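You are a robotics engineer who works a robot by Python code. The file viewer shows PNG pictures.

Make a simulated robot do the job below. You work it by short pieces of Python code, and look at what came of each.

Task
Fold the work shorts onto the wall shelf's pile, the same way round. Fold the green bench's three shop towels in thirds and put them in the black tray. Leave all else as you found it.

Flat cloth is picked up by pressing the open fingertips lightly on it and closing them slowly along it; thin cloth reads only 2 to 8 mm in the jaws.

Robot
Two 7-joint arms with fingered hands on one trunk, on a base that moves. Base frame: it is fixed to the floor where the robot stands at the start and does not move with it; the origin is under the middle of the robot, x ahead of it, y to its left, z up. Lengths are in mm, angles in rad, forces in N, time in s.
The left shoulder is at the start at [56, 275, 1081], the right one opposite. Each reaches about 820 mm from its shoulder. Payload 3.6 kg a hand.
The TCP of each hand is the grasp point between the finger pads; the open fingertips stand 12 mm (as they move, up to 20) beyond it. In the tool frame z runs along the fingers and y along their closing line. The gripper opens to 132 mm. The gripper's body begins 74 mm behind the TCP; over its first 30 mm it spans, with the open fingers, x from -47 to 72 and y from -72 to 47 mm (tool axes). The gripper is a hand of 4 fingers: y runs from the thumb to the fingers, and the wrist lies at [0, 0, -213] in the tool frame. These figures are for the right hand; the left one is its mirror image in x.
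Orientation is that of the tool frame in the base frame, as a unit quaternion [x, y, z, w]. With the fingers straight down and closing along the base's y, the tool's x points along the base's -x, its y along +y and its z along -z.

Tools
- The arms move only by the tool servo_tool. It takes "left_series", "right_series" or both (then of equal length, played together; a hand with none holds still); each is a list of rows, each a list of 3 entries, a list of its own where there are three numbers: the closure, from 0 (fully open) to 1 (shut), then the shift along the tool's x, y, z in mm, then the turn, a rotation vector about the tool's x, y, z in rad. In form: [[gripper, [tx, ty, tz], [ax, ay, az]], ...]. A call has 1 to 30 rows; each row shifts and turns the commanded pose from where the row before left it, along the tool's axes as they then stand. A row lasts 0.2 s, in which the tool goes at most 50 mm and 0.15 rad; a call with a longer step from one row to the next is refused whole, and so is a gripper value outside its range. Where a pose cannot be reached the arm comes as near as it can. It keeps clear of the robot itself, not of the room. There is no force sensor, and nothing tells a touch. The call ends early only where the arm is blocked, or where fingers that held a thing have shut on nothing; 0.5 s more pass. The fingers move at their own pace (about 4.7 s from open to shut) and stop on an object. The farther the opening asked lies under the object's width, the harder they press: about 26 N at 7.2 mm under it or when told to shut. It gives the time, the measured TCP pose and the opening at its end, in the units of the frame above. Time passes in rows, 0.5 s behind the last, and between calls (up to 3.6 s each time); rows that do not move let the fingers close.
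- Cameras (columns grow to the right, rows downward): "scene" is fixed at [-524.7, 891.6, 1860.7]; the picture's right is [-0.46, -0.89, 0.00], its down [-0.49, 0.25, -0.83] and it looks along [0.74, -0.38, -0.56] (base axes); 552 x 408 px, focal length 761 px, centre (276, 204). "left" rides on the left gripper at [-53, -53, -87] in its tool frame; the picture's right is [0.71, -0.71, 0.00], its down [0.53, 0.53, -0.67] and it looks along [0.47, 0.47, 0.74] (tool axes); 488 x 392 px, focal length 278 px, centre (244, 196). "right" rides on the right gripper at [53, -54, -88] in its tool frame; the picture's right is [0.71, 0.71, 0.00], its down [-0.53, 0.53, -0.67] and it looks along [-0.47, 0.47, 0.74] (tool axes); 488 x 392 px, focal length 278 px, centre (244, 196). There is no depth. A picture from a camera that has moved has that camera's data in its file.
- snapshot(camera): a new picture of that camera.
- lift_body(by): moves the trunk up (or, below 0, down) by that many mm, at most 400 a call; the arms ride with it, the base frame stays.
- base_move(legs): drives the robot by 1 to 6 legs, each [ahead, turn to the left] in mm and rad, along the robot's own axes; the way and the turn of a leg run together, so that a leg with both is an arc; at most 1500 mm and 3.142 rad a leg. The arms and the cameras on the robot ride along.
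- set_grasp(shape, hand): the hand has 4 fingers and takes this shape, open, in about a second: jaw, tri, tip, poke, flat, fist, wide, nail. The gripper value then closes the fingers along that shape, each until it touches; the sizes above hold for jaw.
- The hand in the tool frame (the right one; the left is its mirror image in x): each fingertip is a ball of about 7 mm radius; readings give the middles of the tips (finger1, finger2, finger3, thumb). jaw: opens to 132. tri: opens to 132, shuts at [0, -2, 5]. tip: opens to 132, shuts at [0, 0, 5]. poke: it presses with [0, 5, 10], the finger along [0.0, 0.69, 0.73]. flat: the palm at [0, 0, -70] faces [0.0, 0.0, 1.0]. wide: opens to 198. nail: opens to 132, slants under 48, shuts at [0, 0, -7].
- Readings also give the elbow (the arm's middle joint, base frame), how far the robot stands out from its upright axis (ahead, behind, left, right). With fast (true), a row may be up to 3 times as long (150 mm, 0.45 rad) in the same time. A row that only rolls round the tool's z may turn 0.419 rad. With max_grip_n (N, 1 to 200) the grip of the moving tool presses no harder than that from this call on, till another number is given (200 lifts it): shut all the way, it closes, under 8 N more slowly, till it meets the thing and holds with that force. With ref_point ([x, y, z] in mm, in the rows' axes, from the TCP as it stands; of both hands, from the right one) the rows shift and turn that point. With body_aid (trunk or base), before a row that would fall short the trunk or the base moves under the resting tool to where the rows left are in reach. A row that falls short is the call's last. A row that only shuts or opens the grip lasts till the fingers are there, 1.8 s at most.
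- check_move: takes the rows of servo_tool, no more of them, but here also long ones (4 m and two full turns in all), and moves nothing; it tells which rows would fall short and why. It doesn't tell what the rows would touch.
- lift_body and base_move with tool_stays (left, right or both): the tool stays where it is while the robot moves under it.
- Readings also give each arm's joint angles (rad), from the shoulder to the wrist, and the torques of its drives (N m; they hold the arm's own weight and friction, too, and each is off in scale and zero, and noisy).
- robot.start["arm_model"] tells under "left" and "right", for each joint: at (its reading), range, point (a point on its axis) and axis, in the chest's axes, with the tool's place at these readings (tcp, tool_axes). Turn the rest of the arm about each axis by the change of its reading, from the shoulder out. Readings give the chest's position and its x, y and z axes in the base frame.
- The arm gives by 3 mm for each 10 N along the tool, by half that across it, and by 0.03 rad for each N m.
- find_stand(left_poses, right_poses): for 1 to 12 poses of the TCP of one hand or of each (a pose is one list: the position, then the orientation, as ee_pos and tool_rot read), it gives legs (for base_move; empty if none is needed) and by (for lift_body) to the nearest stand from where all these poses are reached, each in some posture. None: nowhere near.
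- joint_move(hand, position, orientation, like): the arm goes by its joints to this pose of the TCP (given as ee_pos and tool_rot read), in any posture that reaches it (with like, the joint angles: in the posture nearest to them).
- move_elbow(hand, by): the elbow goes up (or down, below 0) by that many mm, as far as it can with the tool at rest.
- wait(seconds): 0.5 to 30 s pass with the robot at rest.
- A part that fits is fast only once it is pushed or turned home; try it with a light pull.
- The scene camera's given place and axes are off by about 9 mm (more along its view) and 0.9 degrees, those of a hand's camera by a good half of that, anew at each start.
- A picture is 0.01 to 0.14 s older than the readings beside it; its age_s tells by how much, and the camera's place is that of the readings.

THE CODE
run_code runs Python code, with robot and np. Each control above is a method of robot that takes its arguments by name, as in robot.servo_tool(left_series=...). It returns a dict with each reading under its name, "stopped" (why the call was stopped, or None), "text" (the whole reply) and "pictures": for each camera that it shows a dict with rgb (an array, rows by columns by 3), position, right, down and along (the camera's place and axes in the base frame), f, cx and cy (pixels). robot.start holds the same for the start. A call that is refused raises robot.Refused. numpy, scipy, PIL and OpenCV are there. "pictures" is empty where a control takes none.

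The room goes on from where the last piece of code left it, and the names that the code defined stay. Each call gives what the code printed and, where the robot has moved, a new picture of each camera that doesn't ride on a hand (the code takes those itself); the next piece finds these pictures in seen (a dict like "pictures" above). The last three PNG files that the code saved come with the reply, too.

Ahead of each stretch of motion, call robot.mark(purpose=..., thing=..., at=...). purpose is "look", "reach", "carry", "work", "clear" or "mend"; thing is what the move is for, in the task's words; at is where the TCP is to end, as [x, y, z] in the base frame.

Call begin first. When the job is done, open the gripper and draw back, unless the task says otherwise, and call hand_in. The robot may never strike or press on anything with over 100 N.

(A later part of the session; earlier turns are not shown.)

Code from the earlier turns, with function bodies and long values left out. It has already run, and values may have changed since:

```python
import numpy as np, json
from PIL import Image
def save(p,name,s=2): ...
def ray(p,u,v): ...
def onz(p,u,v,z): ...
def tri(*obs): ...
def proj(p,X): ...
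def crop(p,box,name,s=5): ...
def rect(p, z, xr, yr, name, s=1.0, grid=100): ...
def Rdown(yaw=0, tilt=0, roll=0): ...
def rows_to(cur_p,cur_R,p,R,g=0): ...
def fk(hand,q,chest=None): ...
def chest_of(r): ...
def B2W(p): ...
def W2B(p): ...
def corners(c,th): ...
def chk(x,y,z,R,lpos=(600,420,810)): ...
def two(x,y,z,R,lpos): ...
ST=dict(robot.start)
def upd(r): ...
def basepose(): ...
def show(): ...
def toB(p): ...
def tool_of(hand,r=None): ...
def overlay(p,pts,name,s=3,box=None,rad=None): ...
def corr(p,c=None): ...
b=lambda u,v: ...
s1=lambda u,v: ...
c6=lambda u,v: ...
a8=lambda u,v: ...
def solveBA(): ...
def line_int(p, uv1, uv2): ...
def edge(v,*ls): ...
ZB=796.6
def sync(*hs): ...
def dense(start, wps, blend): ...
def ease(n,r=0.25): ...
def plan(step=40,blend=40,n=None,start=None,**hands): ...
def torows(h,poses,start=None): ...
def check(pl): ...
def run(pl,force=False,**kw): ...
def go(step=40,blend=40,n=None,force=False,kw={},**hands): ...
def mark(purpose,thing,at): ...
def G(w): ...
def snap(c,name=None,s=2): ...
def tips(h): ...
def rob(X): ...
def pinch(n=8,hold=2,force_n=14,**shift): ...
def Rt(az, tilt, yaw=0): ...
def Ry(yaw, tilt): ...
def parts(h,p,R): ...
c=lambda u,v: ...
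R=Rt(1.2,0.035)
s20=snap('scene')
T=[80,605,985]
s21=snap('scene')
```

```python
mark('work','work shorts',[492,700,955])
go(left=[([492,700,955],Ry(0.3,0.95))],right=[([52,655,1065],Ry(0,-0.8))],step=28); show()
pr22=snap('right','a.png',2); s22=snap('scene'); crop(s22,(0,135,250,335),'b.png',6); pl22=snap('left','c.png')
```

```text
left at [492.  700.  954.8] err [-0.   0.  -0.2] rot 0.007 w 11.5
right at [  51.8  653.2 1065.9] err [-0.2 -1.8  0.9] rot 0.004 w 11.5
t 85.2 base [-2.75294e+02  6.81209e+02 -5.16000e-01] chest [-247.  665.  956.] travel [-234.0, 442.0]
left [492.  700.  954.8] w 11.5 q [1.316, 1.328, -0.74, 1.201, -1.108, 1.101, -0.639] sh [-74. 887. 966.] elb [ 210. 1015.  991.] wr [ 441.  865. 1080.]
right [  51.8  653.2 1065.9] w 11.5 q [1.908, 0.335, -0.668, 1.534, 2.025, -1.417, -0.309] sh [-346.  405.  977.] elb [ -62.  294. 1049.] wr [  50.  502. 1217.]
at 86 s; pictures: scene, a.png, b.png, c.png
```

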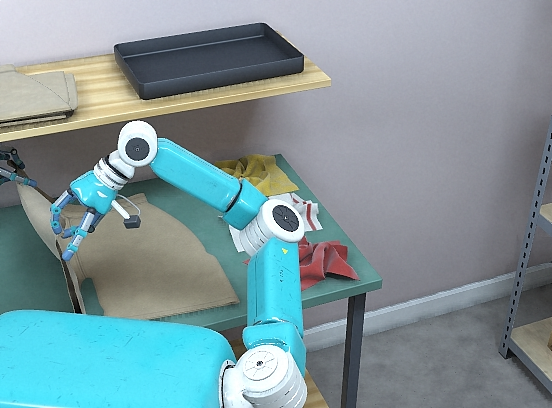

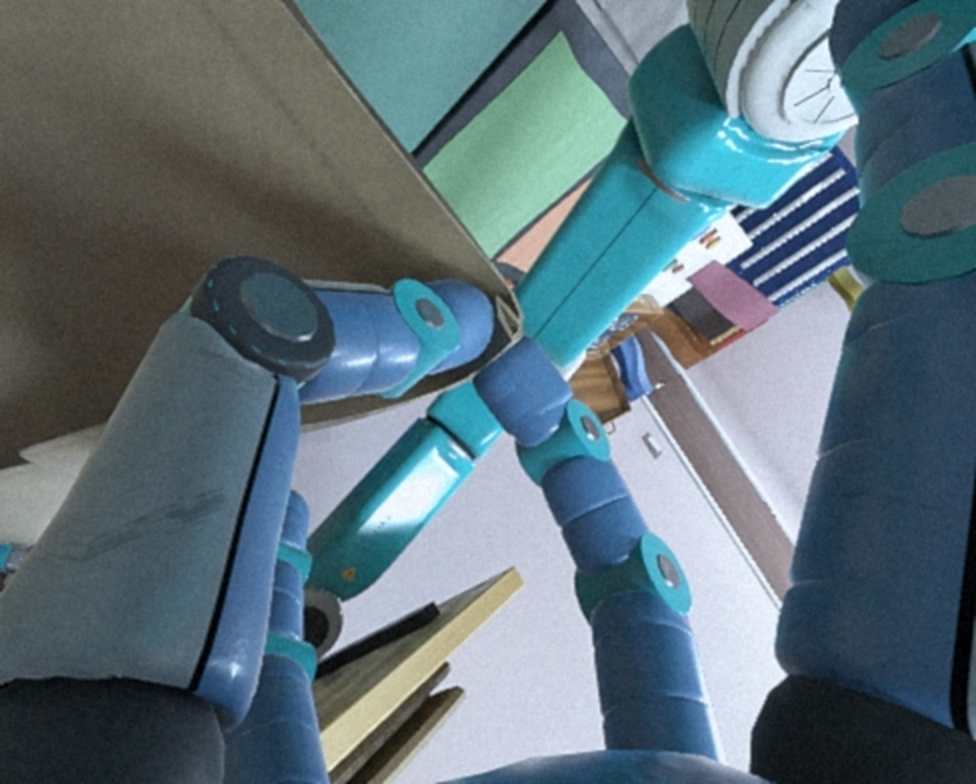

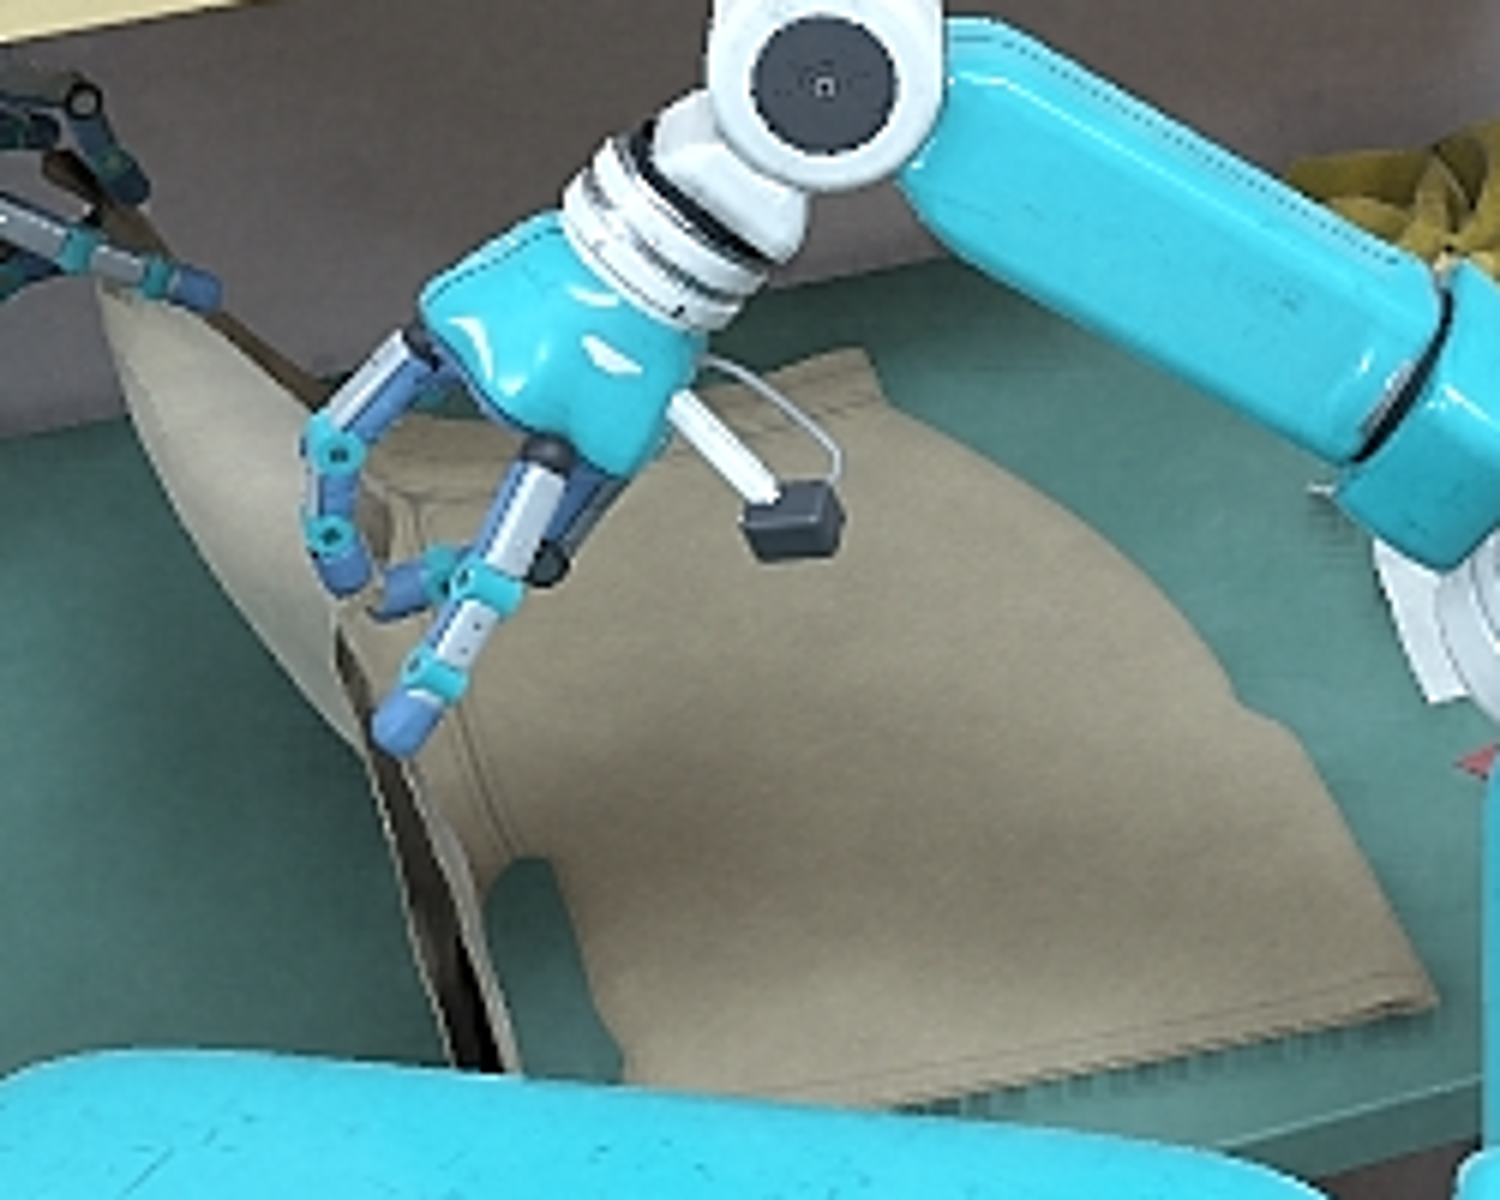

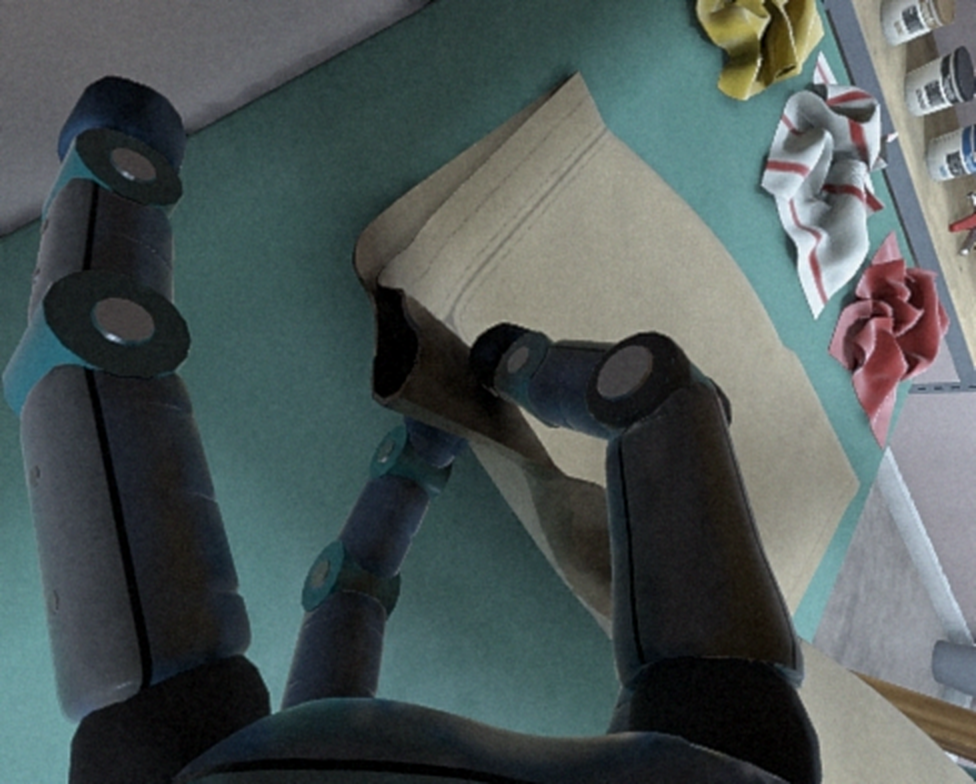

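```python
c=lambda u,v:(u/6,135+v/6)
print('rwaist',onz(pl22,578/2,72/2,ZB+6).round(),onz(pl22,606/2,127/2,ZB+5).round(),onz(s22,*c(886,402),ZB+5).round())
print('rhem',onz(s22,*c(1438,1000),ZB+6).round(),'notch',onz(s22,*c(1240,705),ZB+4).round(),'crotch',onz(s22,*c(520,858),ZB+4).round(),'wc',onz(s22,*c(405,500),ZB+10).round(),onz(s22,*c(900,1106),ZB+3).round())
rect(s22,ZB+5,(-50,650),(250,850),'a.png',1.6)
```

```text
rwaist [529. 421. 803.] [491. 421. 802.] [485. 417. 802.]
rhem [ 40. 326. 803.] notch [231. 340. 801.] crotch [239. 613. 801.] wc [478. 617. 807.] [ 59. 515. 800.]
at 86 s; pictures: a.png
```

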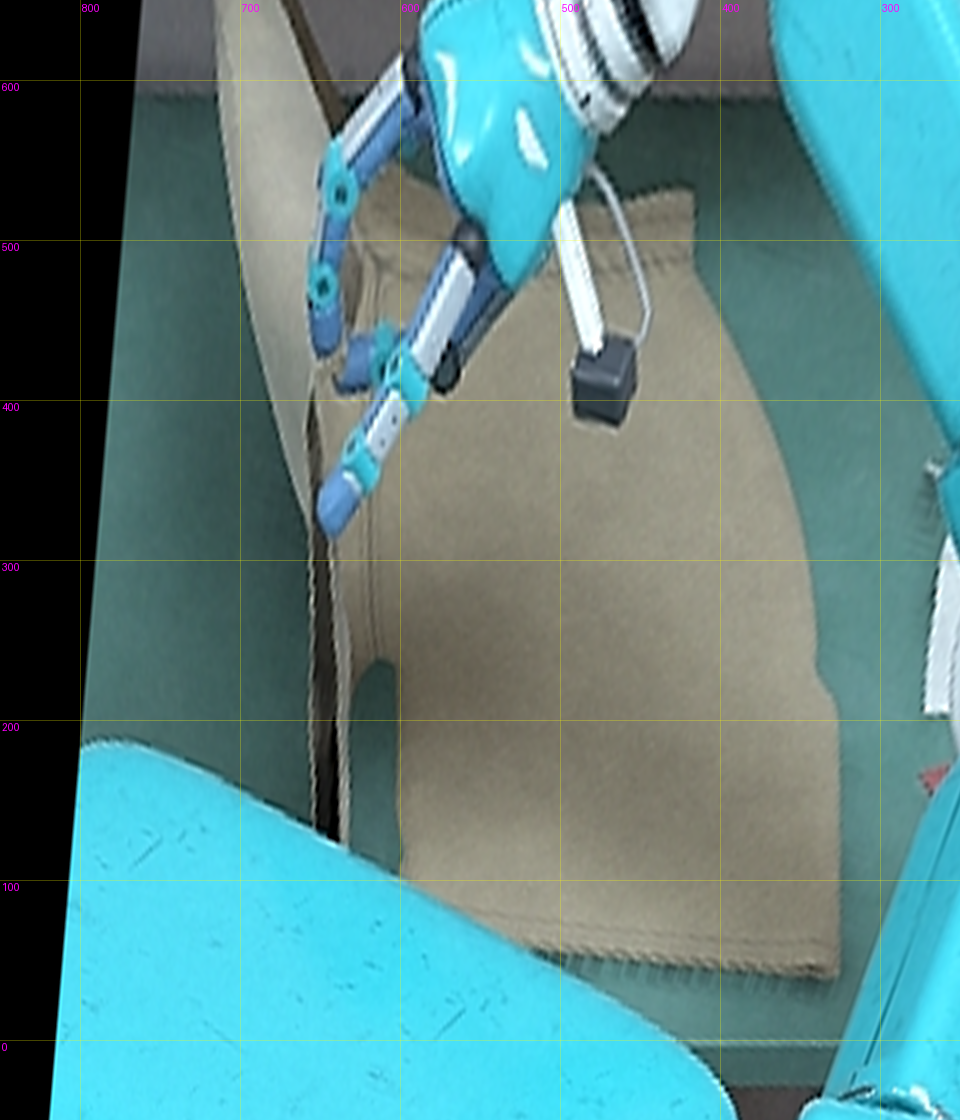

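```python
mark('work','work shorts',[502,472,895])
pl=plan(left=[([498,640,968],Ry(0.33,1.02)),([499,575,965],Ry(0.37,1.02)),([500,520,942],Ry(0.42,0.97)),([502,472,895],Ry(0.45,0.9))],
        right=[([62,630,1090],Ry(0,-0.85)),([62,560,1081],),([60,490,1052],),([58,430,1006],Ry(0,-0.75)),([56,385,950],Ry(0,-0.7))],step=36,blend=25)
run(pl); show()
pr23=snap('right','a.png',2); s23=snap('scene'); crop(s23,(0,135,250,335),'b.png',6); pl23=snap('left','c.png')
```

```text
left at [502.  471.3 895.3] err [ 0.  -0.7  0.3] rot 0.004 w 11.5
right at [ 56.4 383.  950.3] err [ 0.4 -2.   0.3] rot 0.007 w 11.2
t 89.6 base [-2.75294e+02  6.81209e+02 -5.16000e-01] chest [-247.  665.  956.] travel [-234.0, 442.0]
left [502.  471.3 895.3] w 11.5 q [1.597, 0.766, -1.025, 0.857, -1.506, 0.869, -0.257] sh [-74. 884. 971.] elb [235. 831. 982.] wr [ 428.  621. 1029.]
right [ 56.4 383.  950.3] w 11.2 q [1.442, 0.78, -0.557, 1.616, 2.068, -1.745, -0.801] sh [-348.  403.  968.] elb [-163.  151.  951.] wr [  55.  246. 1115.]
at 90 s; pictures: scene, a.png, b.png, c.png
```

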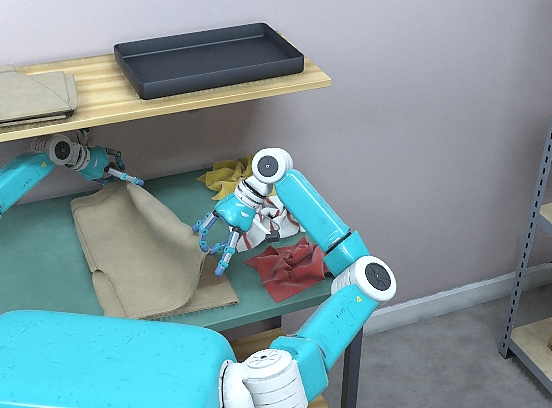

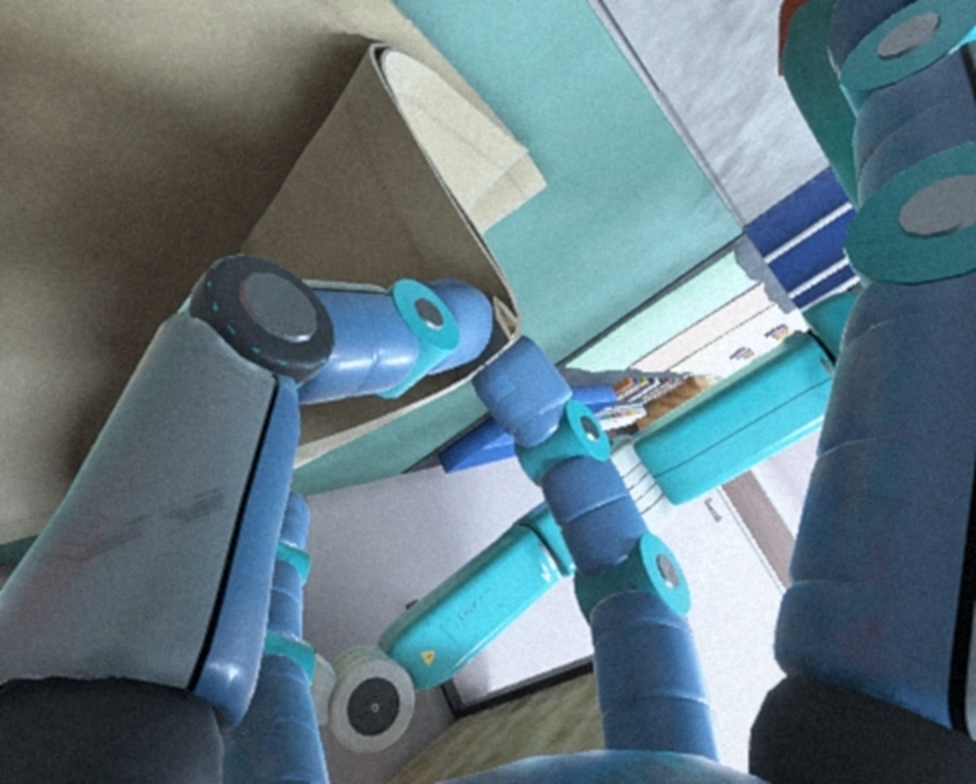

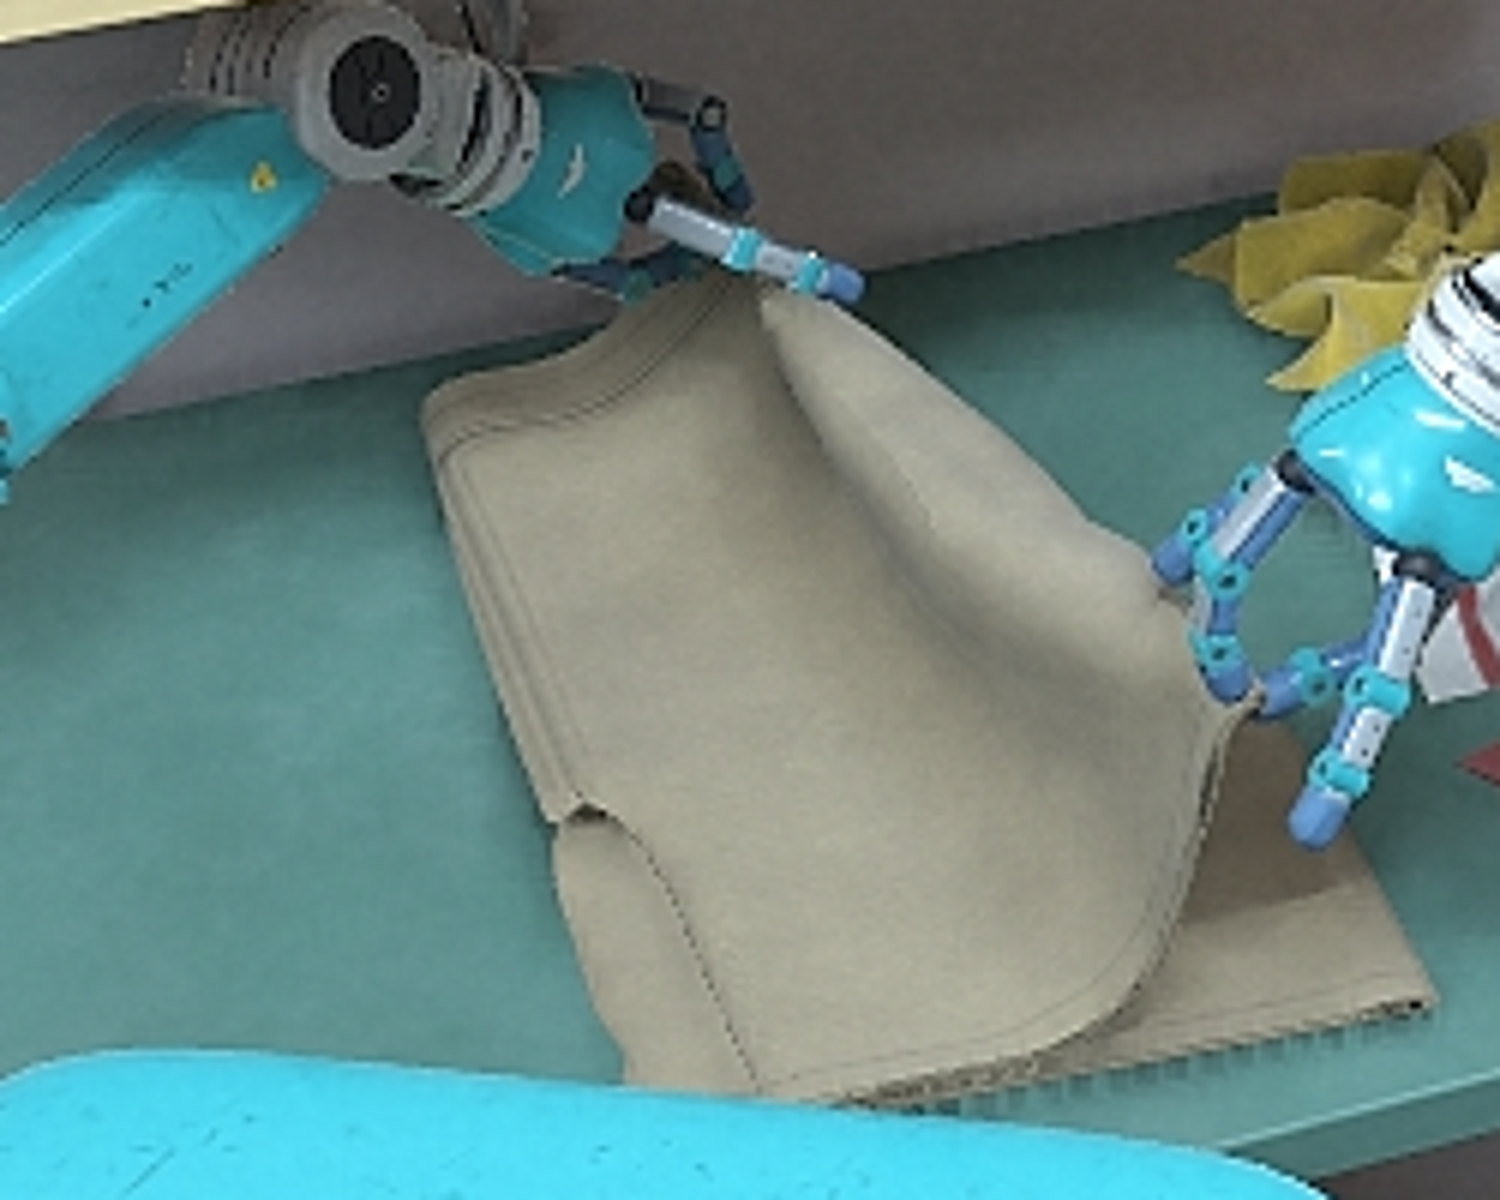

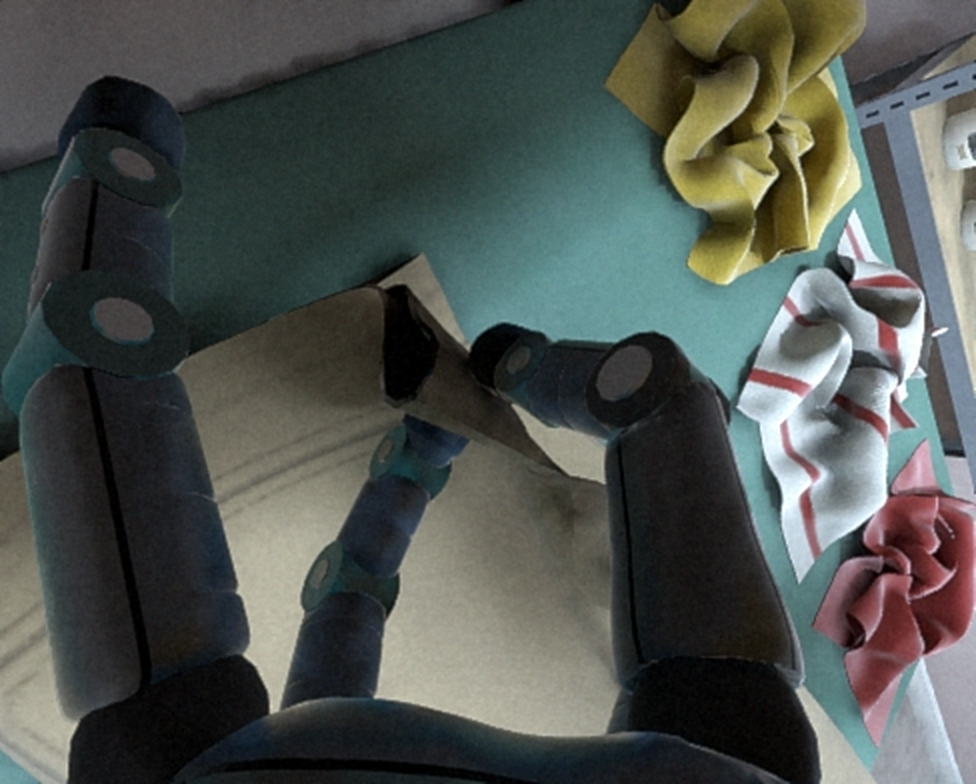

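```python
rect(s23,ZB+8,(-50,650),(250,750),'a.png',2)
print(onz(pr23,528/2,150/2,ZB+7).round(),onz(pr23,547/2,187/2,ZB+3).round(),onz(pl23,423/2,253/2,ZB+6).round())
```

```text
[ 67. 562. 804.] [ 79. 611. 800.] [530. 414. 803.]
at 90 s; pictures: a.png
```

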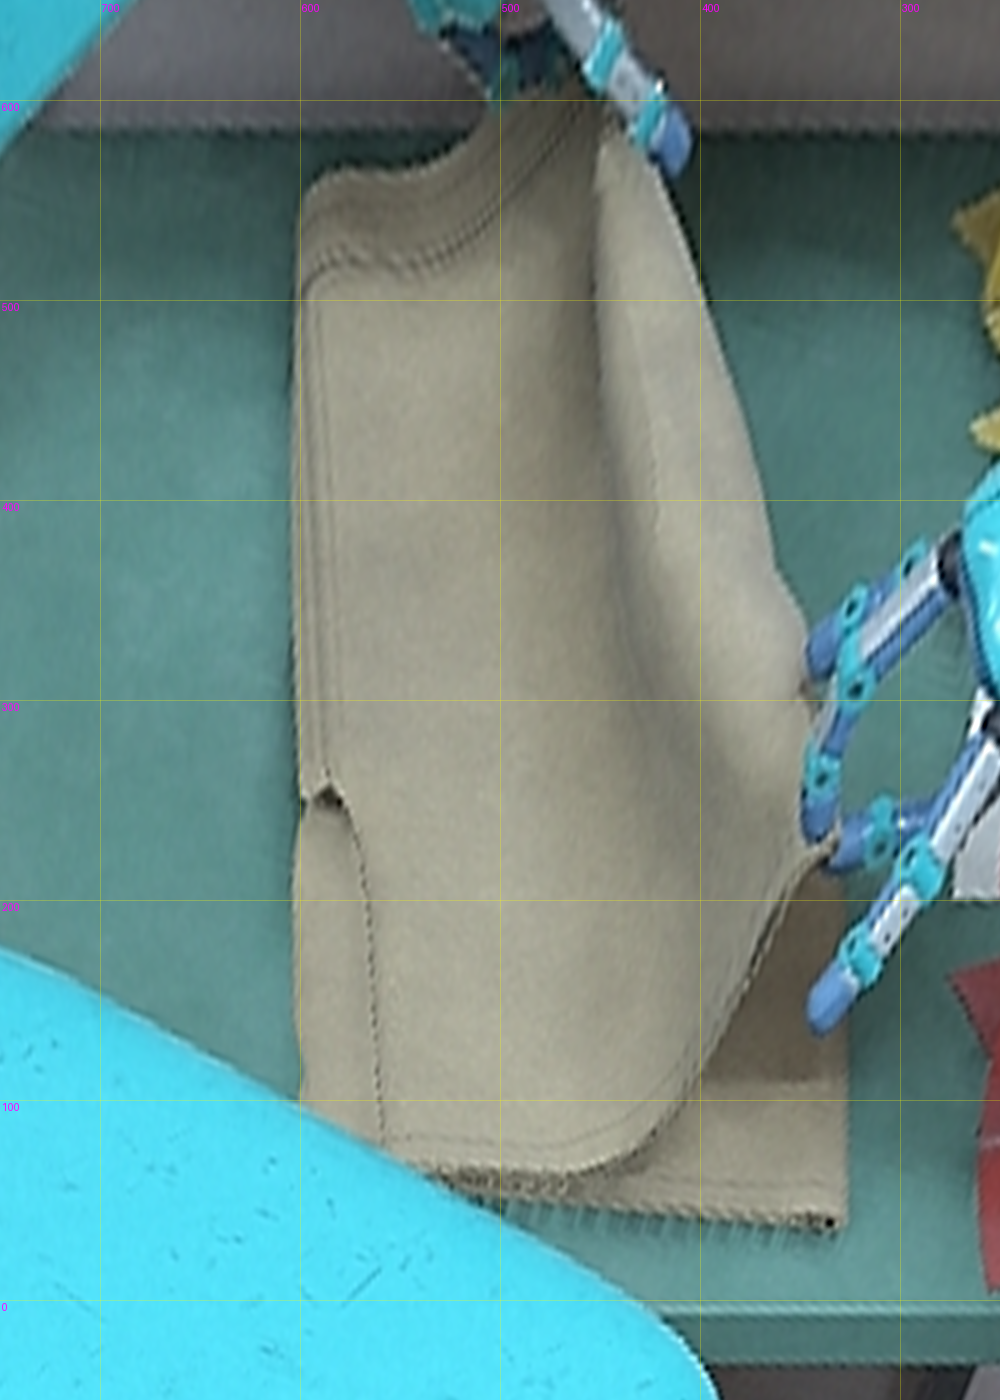

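```python
mark('mend','work shorts',[498,640,950])
pl=plan(left=[([500,520,935],Ry(0.42,0.97)),([498,590,962],Ry(0.37,1.0)),([498,640,950],Ry(0.35,0.97))],
        right=[([58,470,1025],Ry(0,-0.75)),([62,570,1068],Ry(0,-0.8)),([66,622,1062],Ry(0,-0.8))],step=36,blend=25)
run(pl)
pr24=snap('right','a.png',2); s24=snap('scene'); crop(s24,(0,135,250,335),'b.png',6); pl24=snap('left','c.png')
```

```text
left at [498.2 640.3 949.9] err [ 0.2  0.3 -0.1] rot 0.007 w 11.5
right at [  65.9  620.4 1061.8] err [-0.1 -1.6 -0.2] rot 0.003 w 11.2
at 93 s; pictures: scene, a.png, b.png, c.png
```

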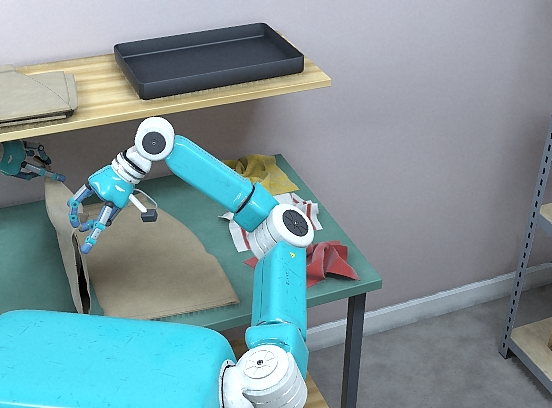

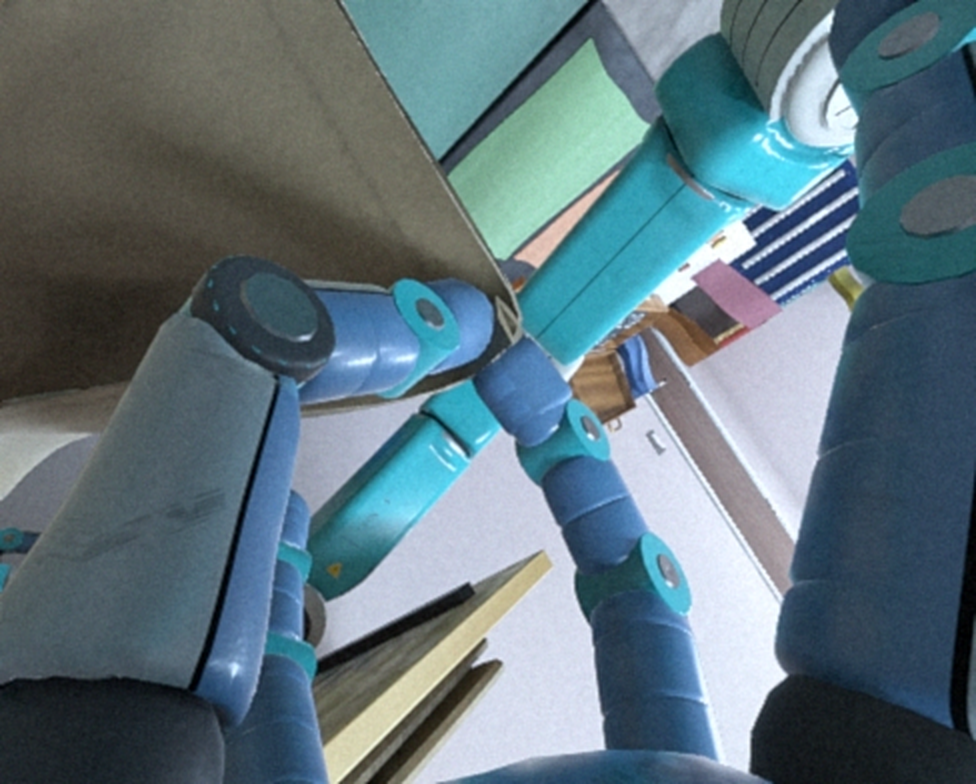

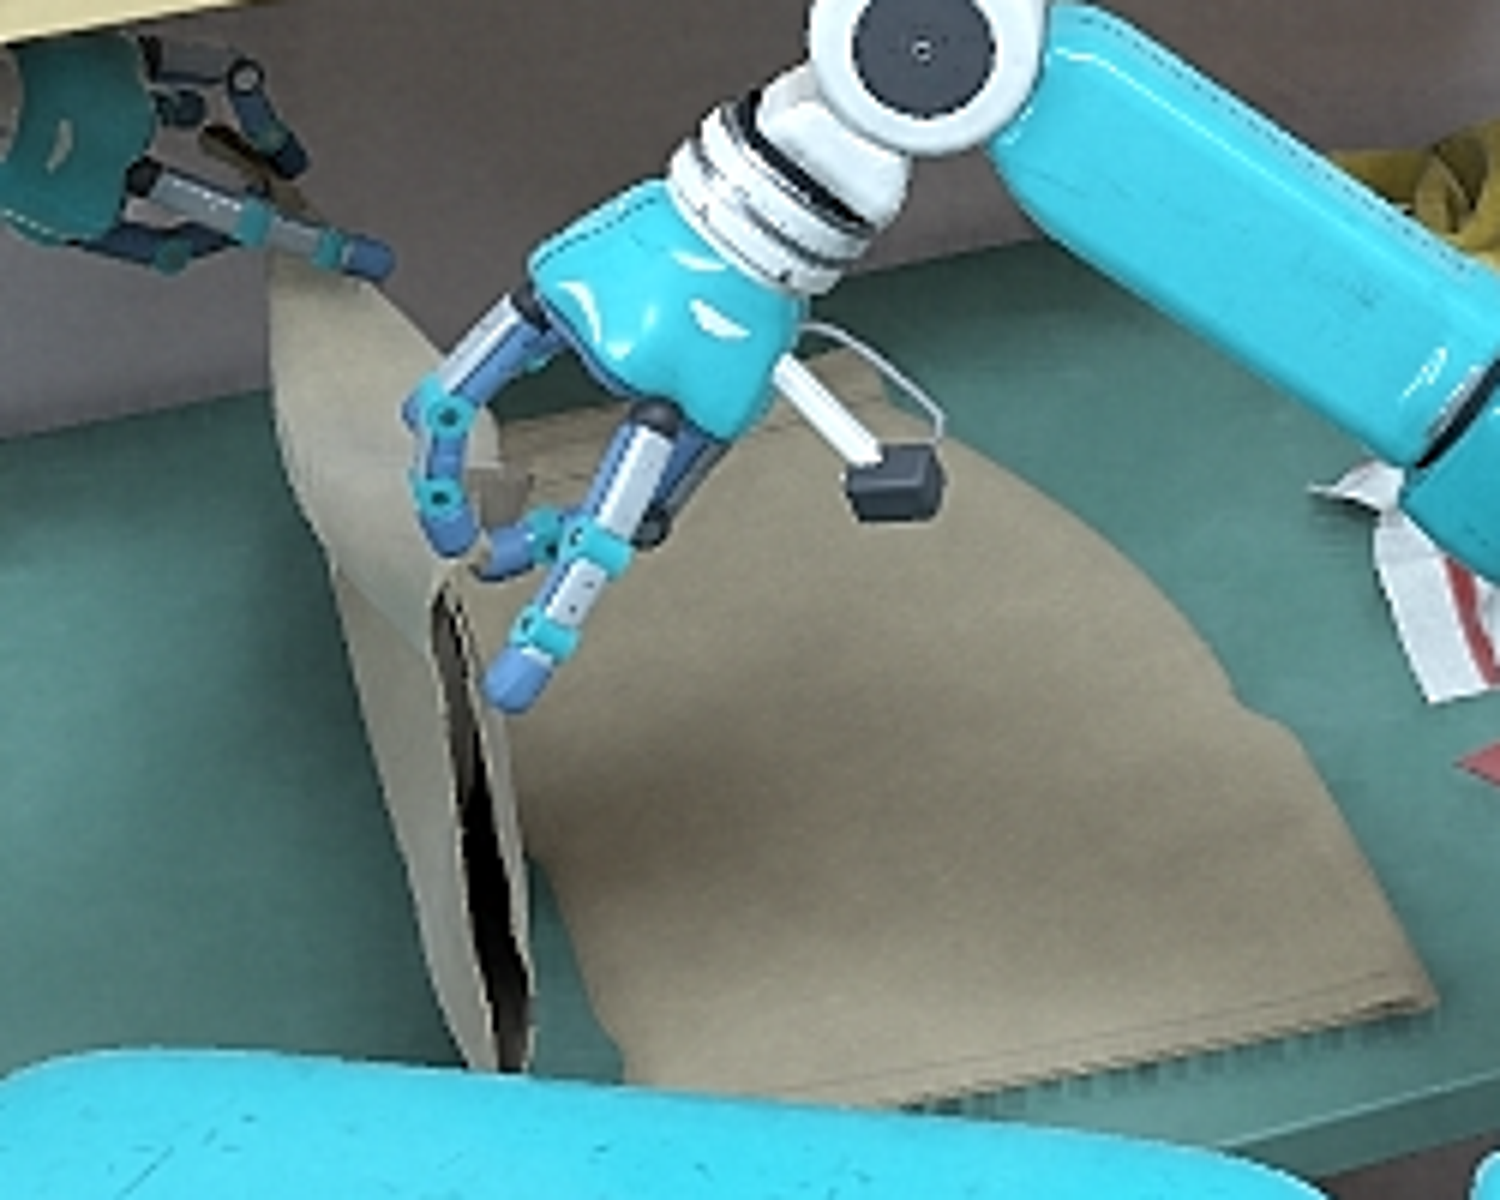

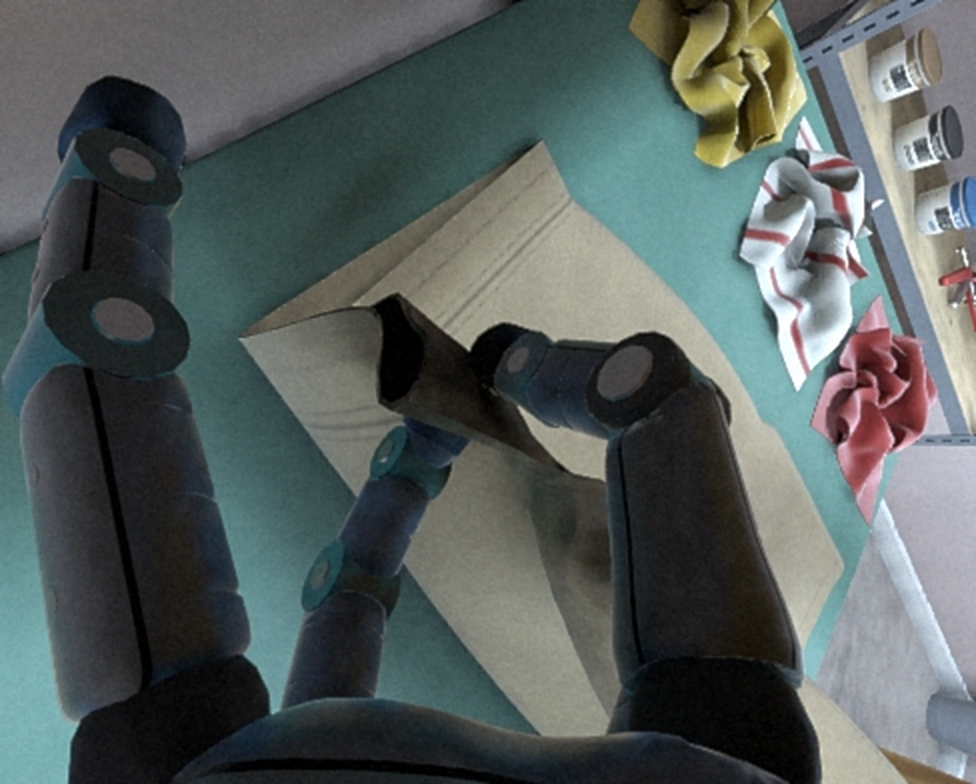

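```python
mark('work','work shorts',[502,484,872])
pl=plan(left=[([499,590,958],Ry(0.38,1.0)),([500,545,930],Ry(0.42,0.97)),([502,484,872],Ry(0.45,0.88))],
        right=[([64,590,1060],Ry(0,-0.8)),([60,500,980],Ry(0,-0.75)),([55,405,888],Ry(0,-0.7))],step=36,blend=25)
run(pl)
pr25=snap('right','a.png',2); s25=snap('scene'); crop(s25,(0,135,270,335),'b.png',6); rect(s25,ZB+8,(-50,650),(250,750),'c.png',2)
```

```text
left at [502.3 483.8 872.3] err [ 0.3 -0.2  0.3] rot 0.004 w 11.5
right at [ 55.2 403.1 888.9] err [ 0.2 -1.9  0.9] rot 0.005 w 11.2
at 96 s; pictures: scene, a.png, b.png, c.png
```

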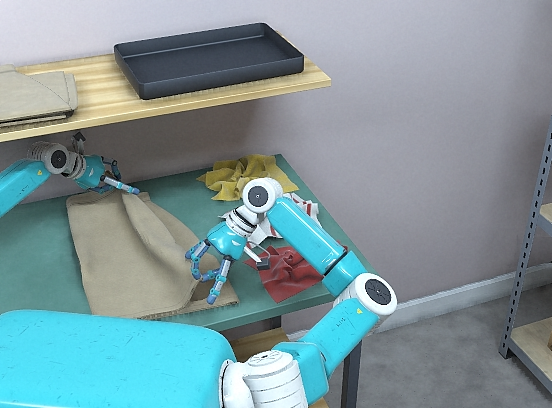

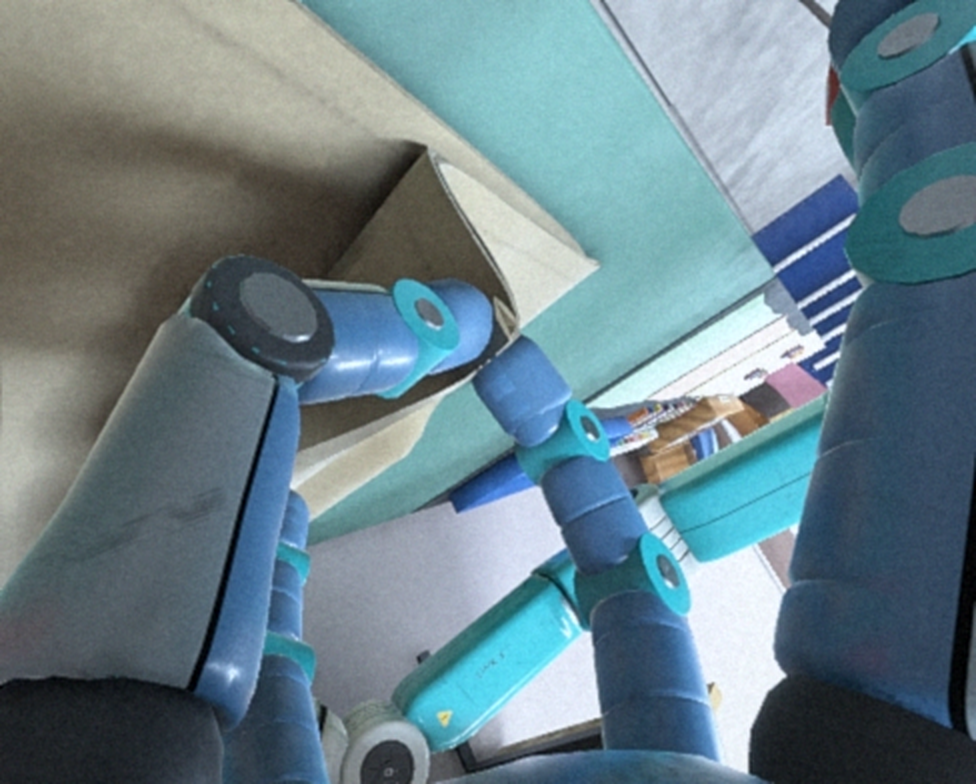

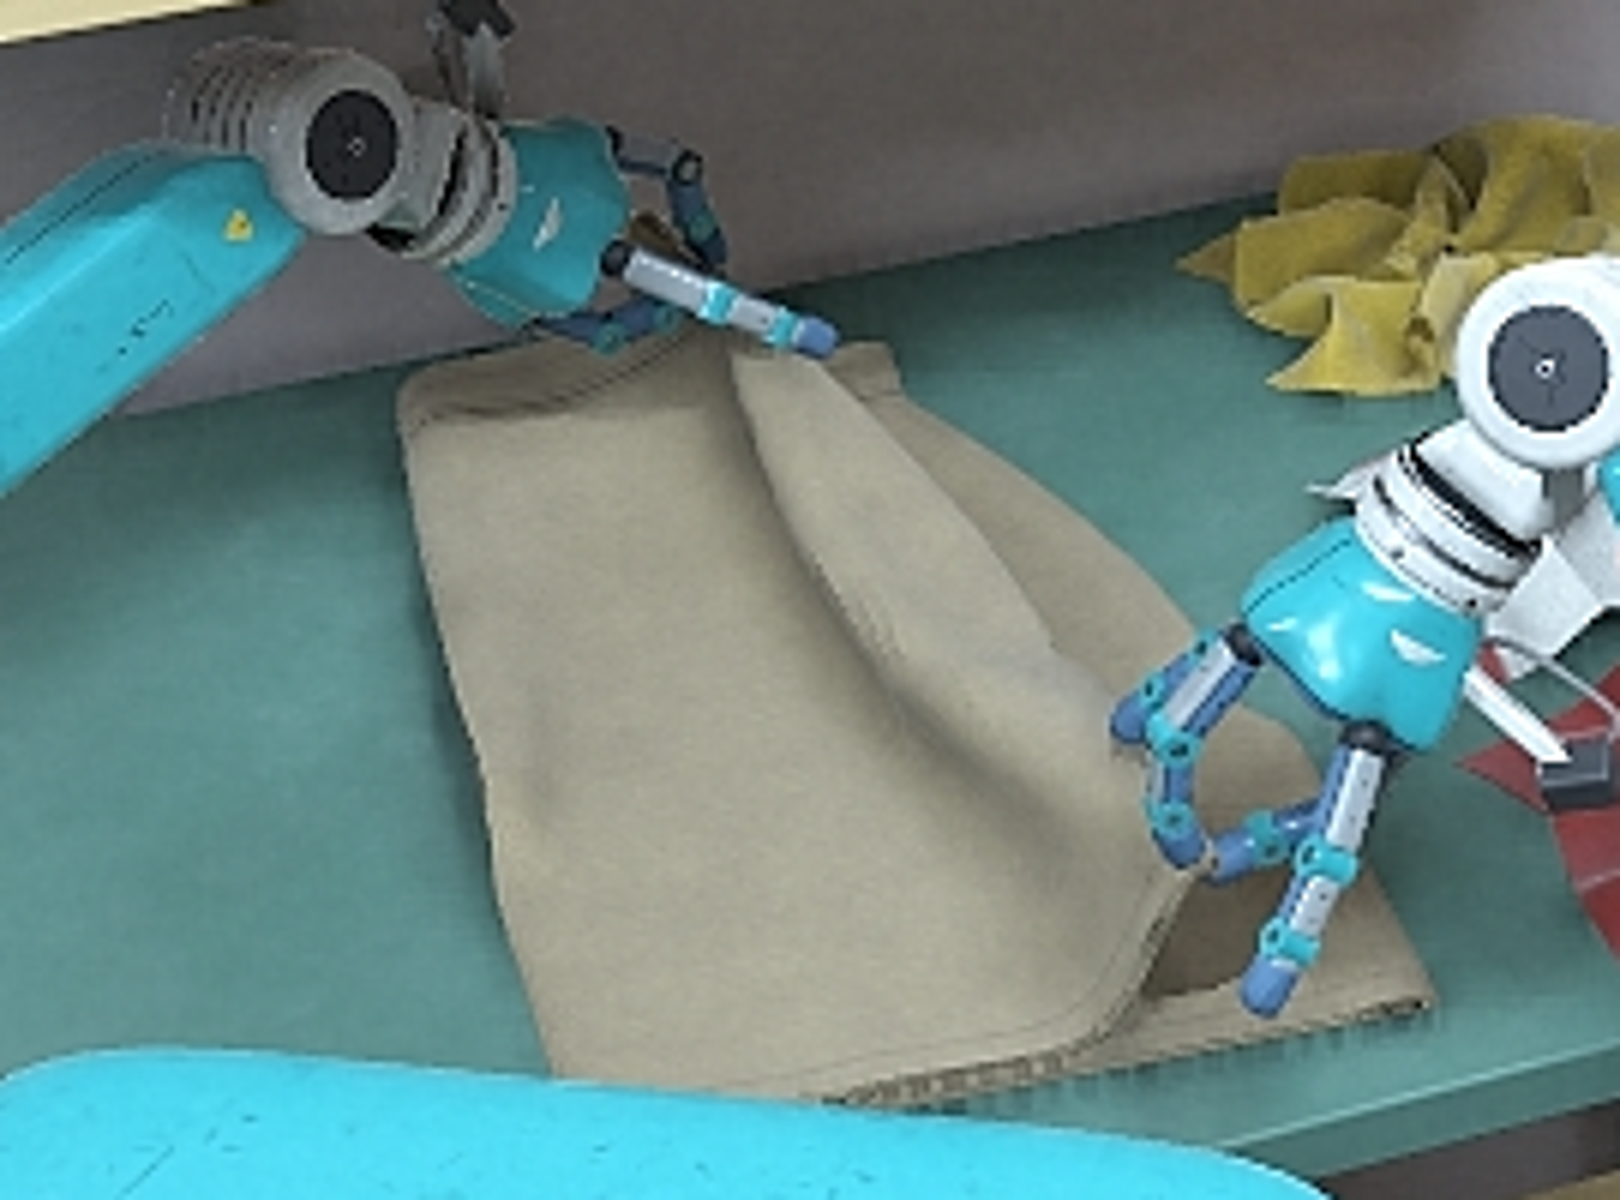

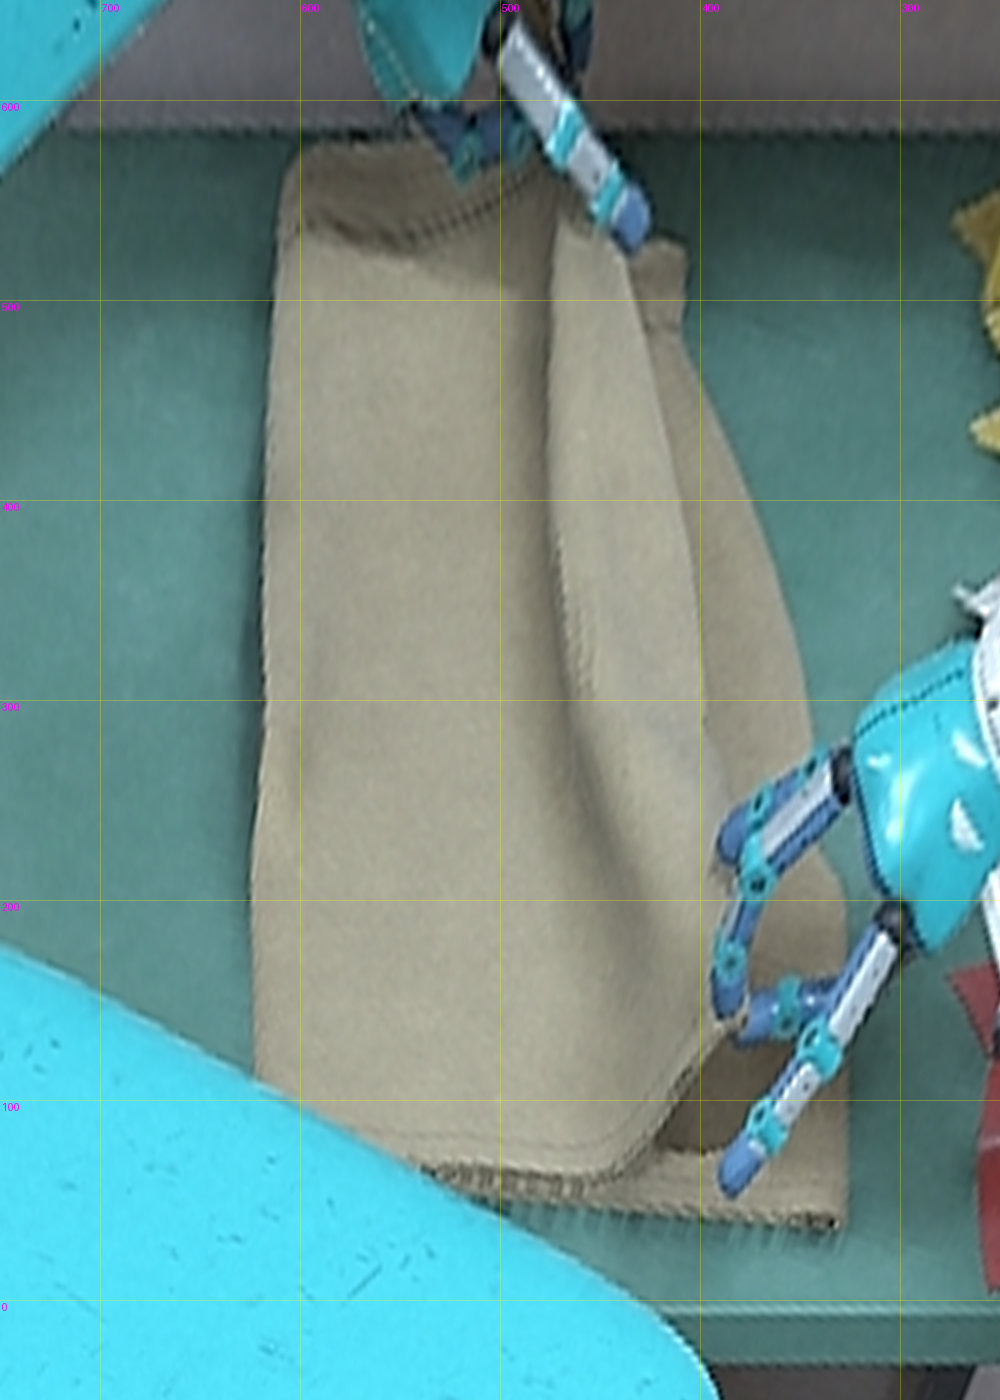

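```python
pl25=snap('left'); 
def enh(p,box,name,s=8,gam=0.7):
    a=p['rgb'][box[1]:box[3],box[0]:box[2]].astype(float); lo,hi=np.percentile(a,[1,99.5]); a=np.clip((a-lo)/(hi-lo),0,1)**gam*255
    im=Image.fromarray(a.astype(np.uint8)); im.resize((im.width*s,im.height*s),Image.BICUBIC).save(name)
enh(pl25,(100,100,488,392),'a.png',4); enh(s25,(105,185,210,300),'b.png',11,1.3)
```

```text
at 96 s; pictures: a.png, b.png
```

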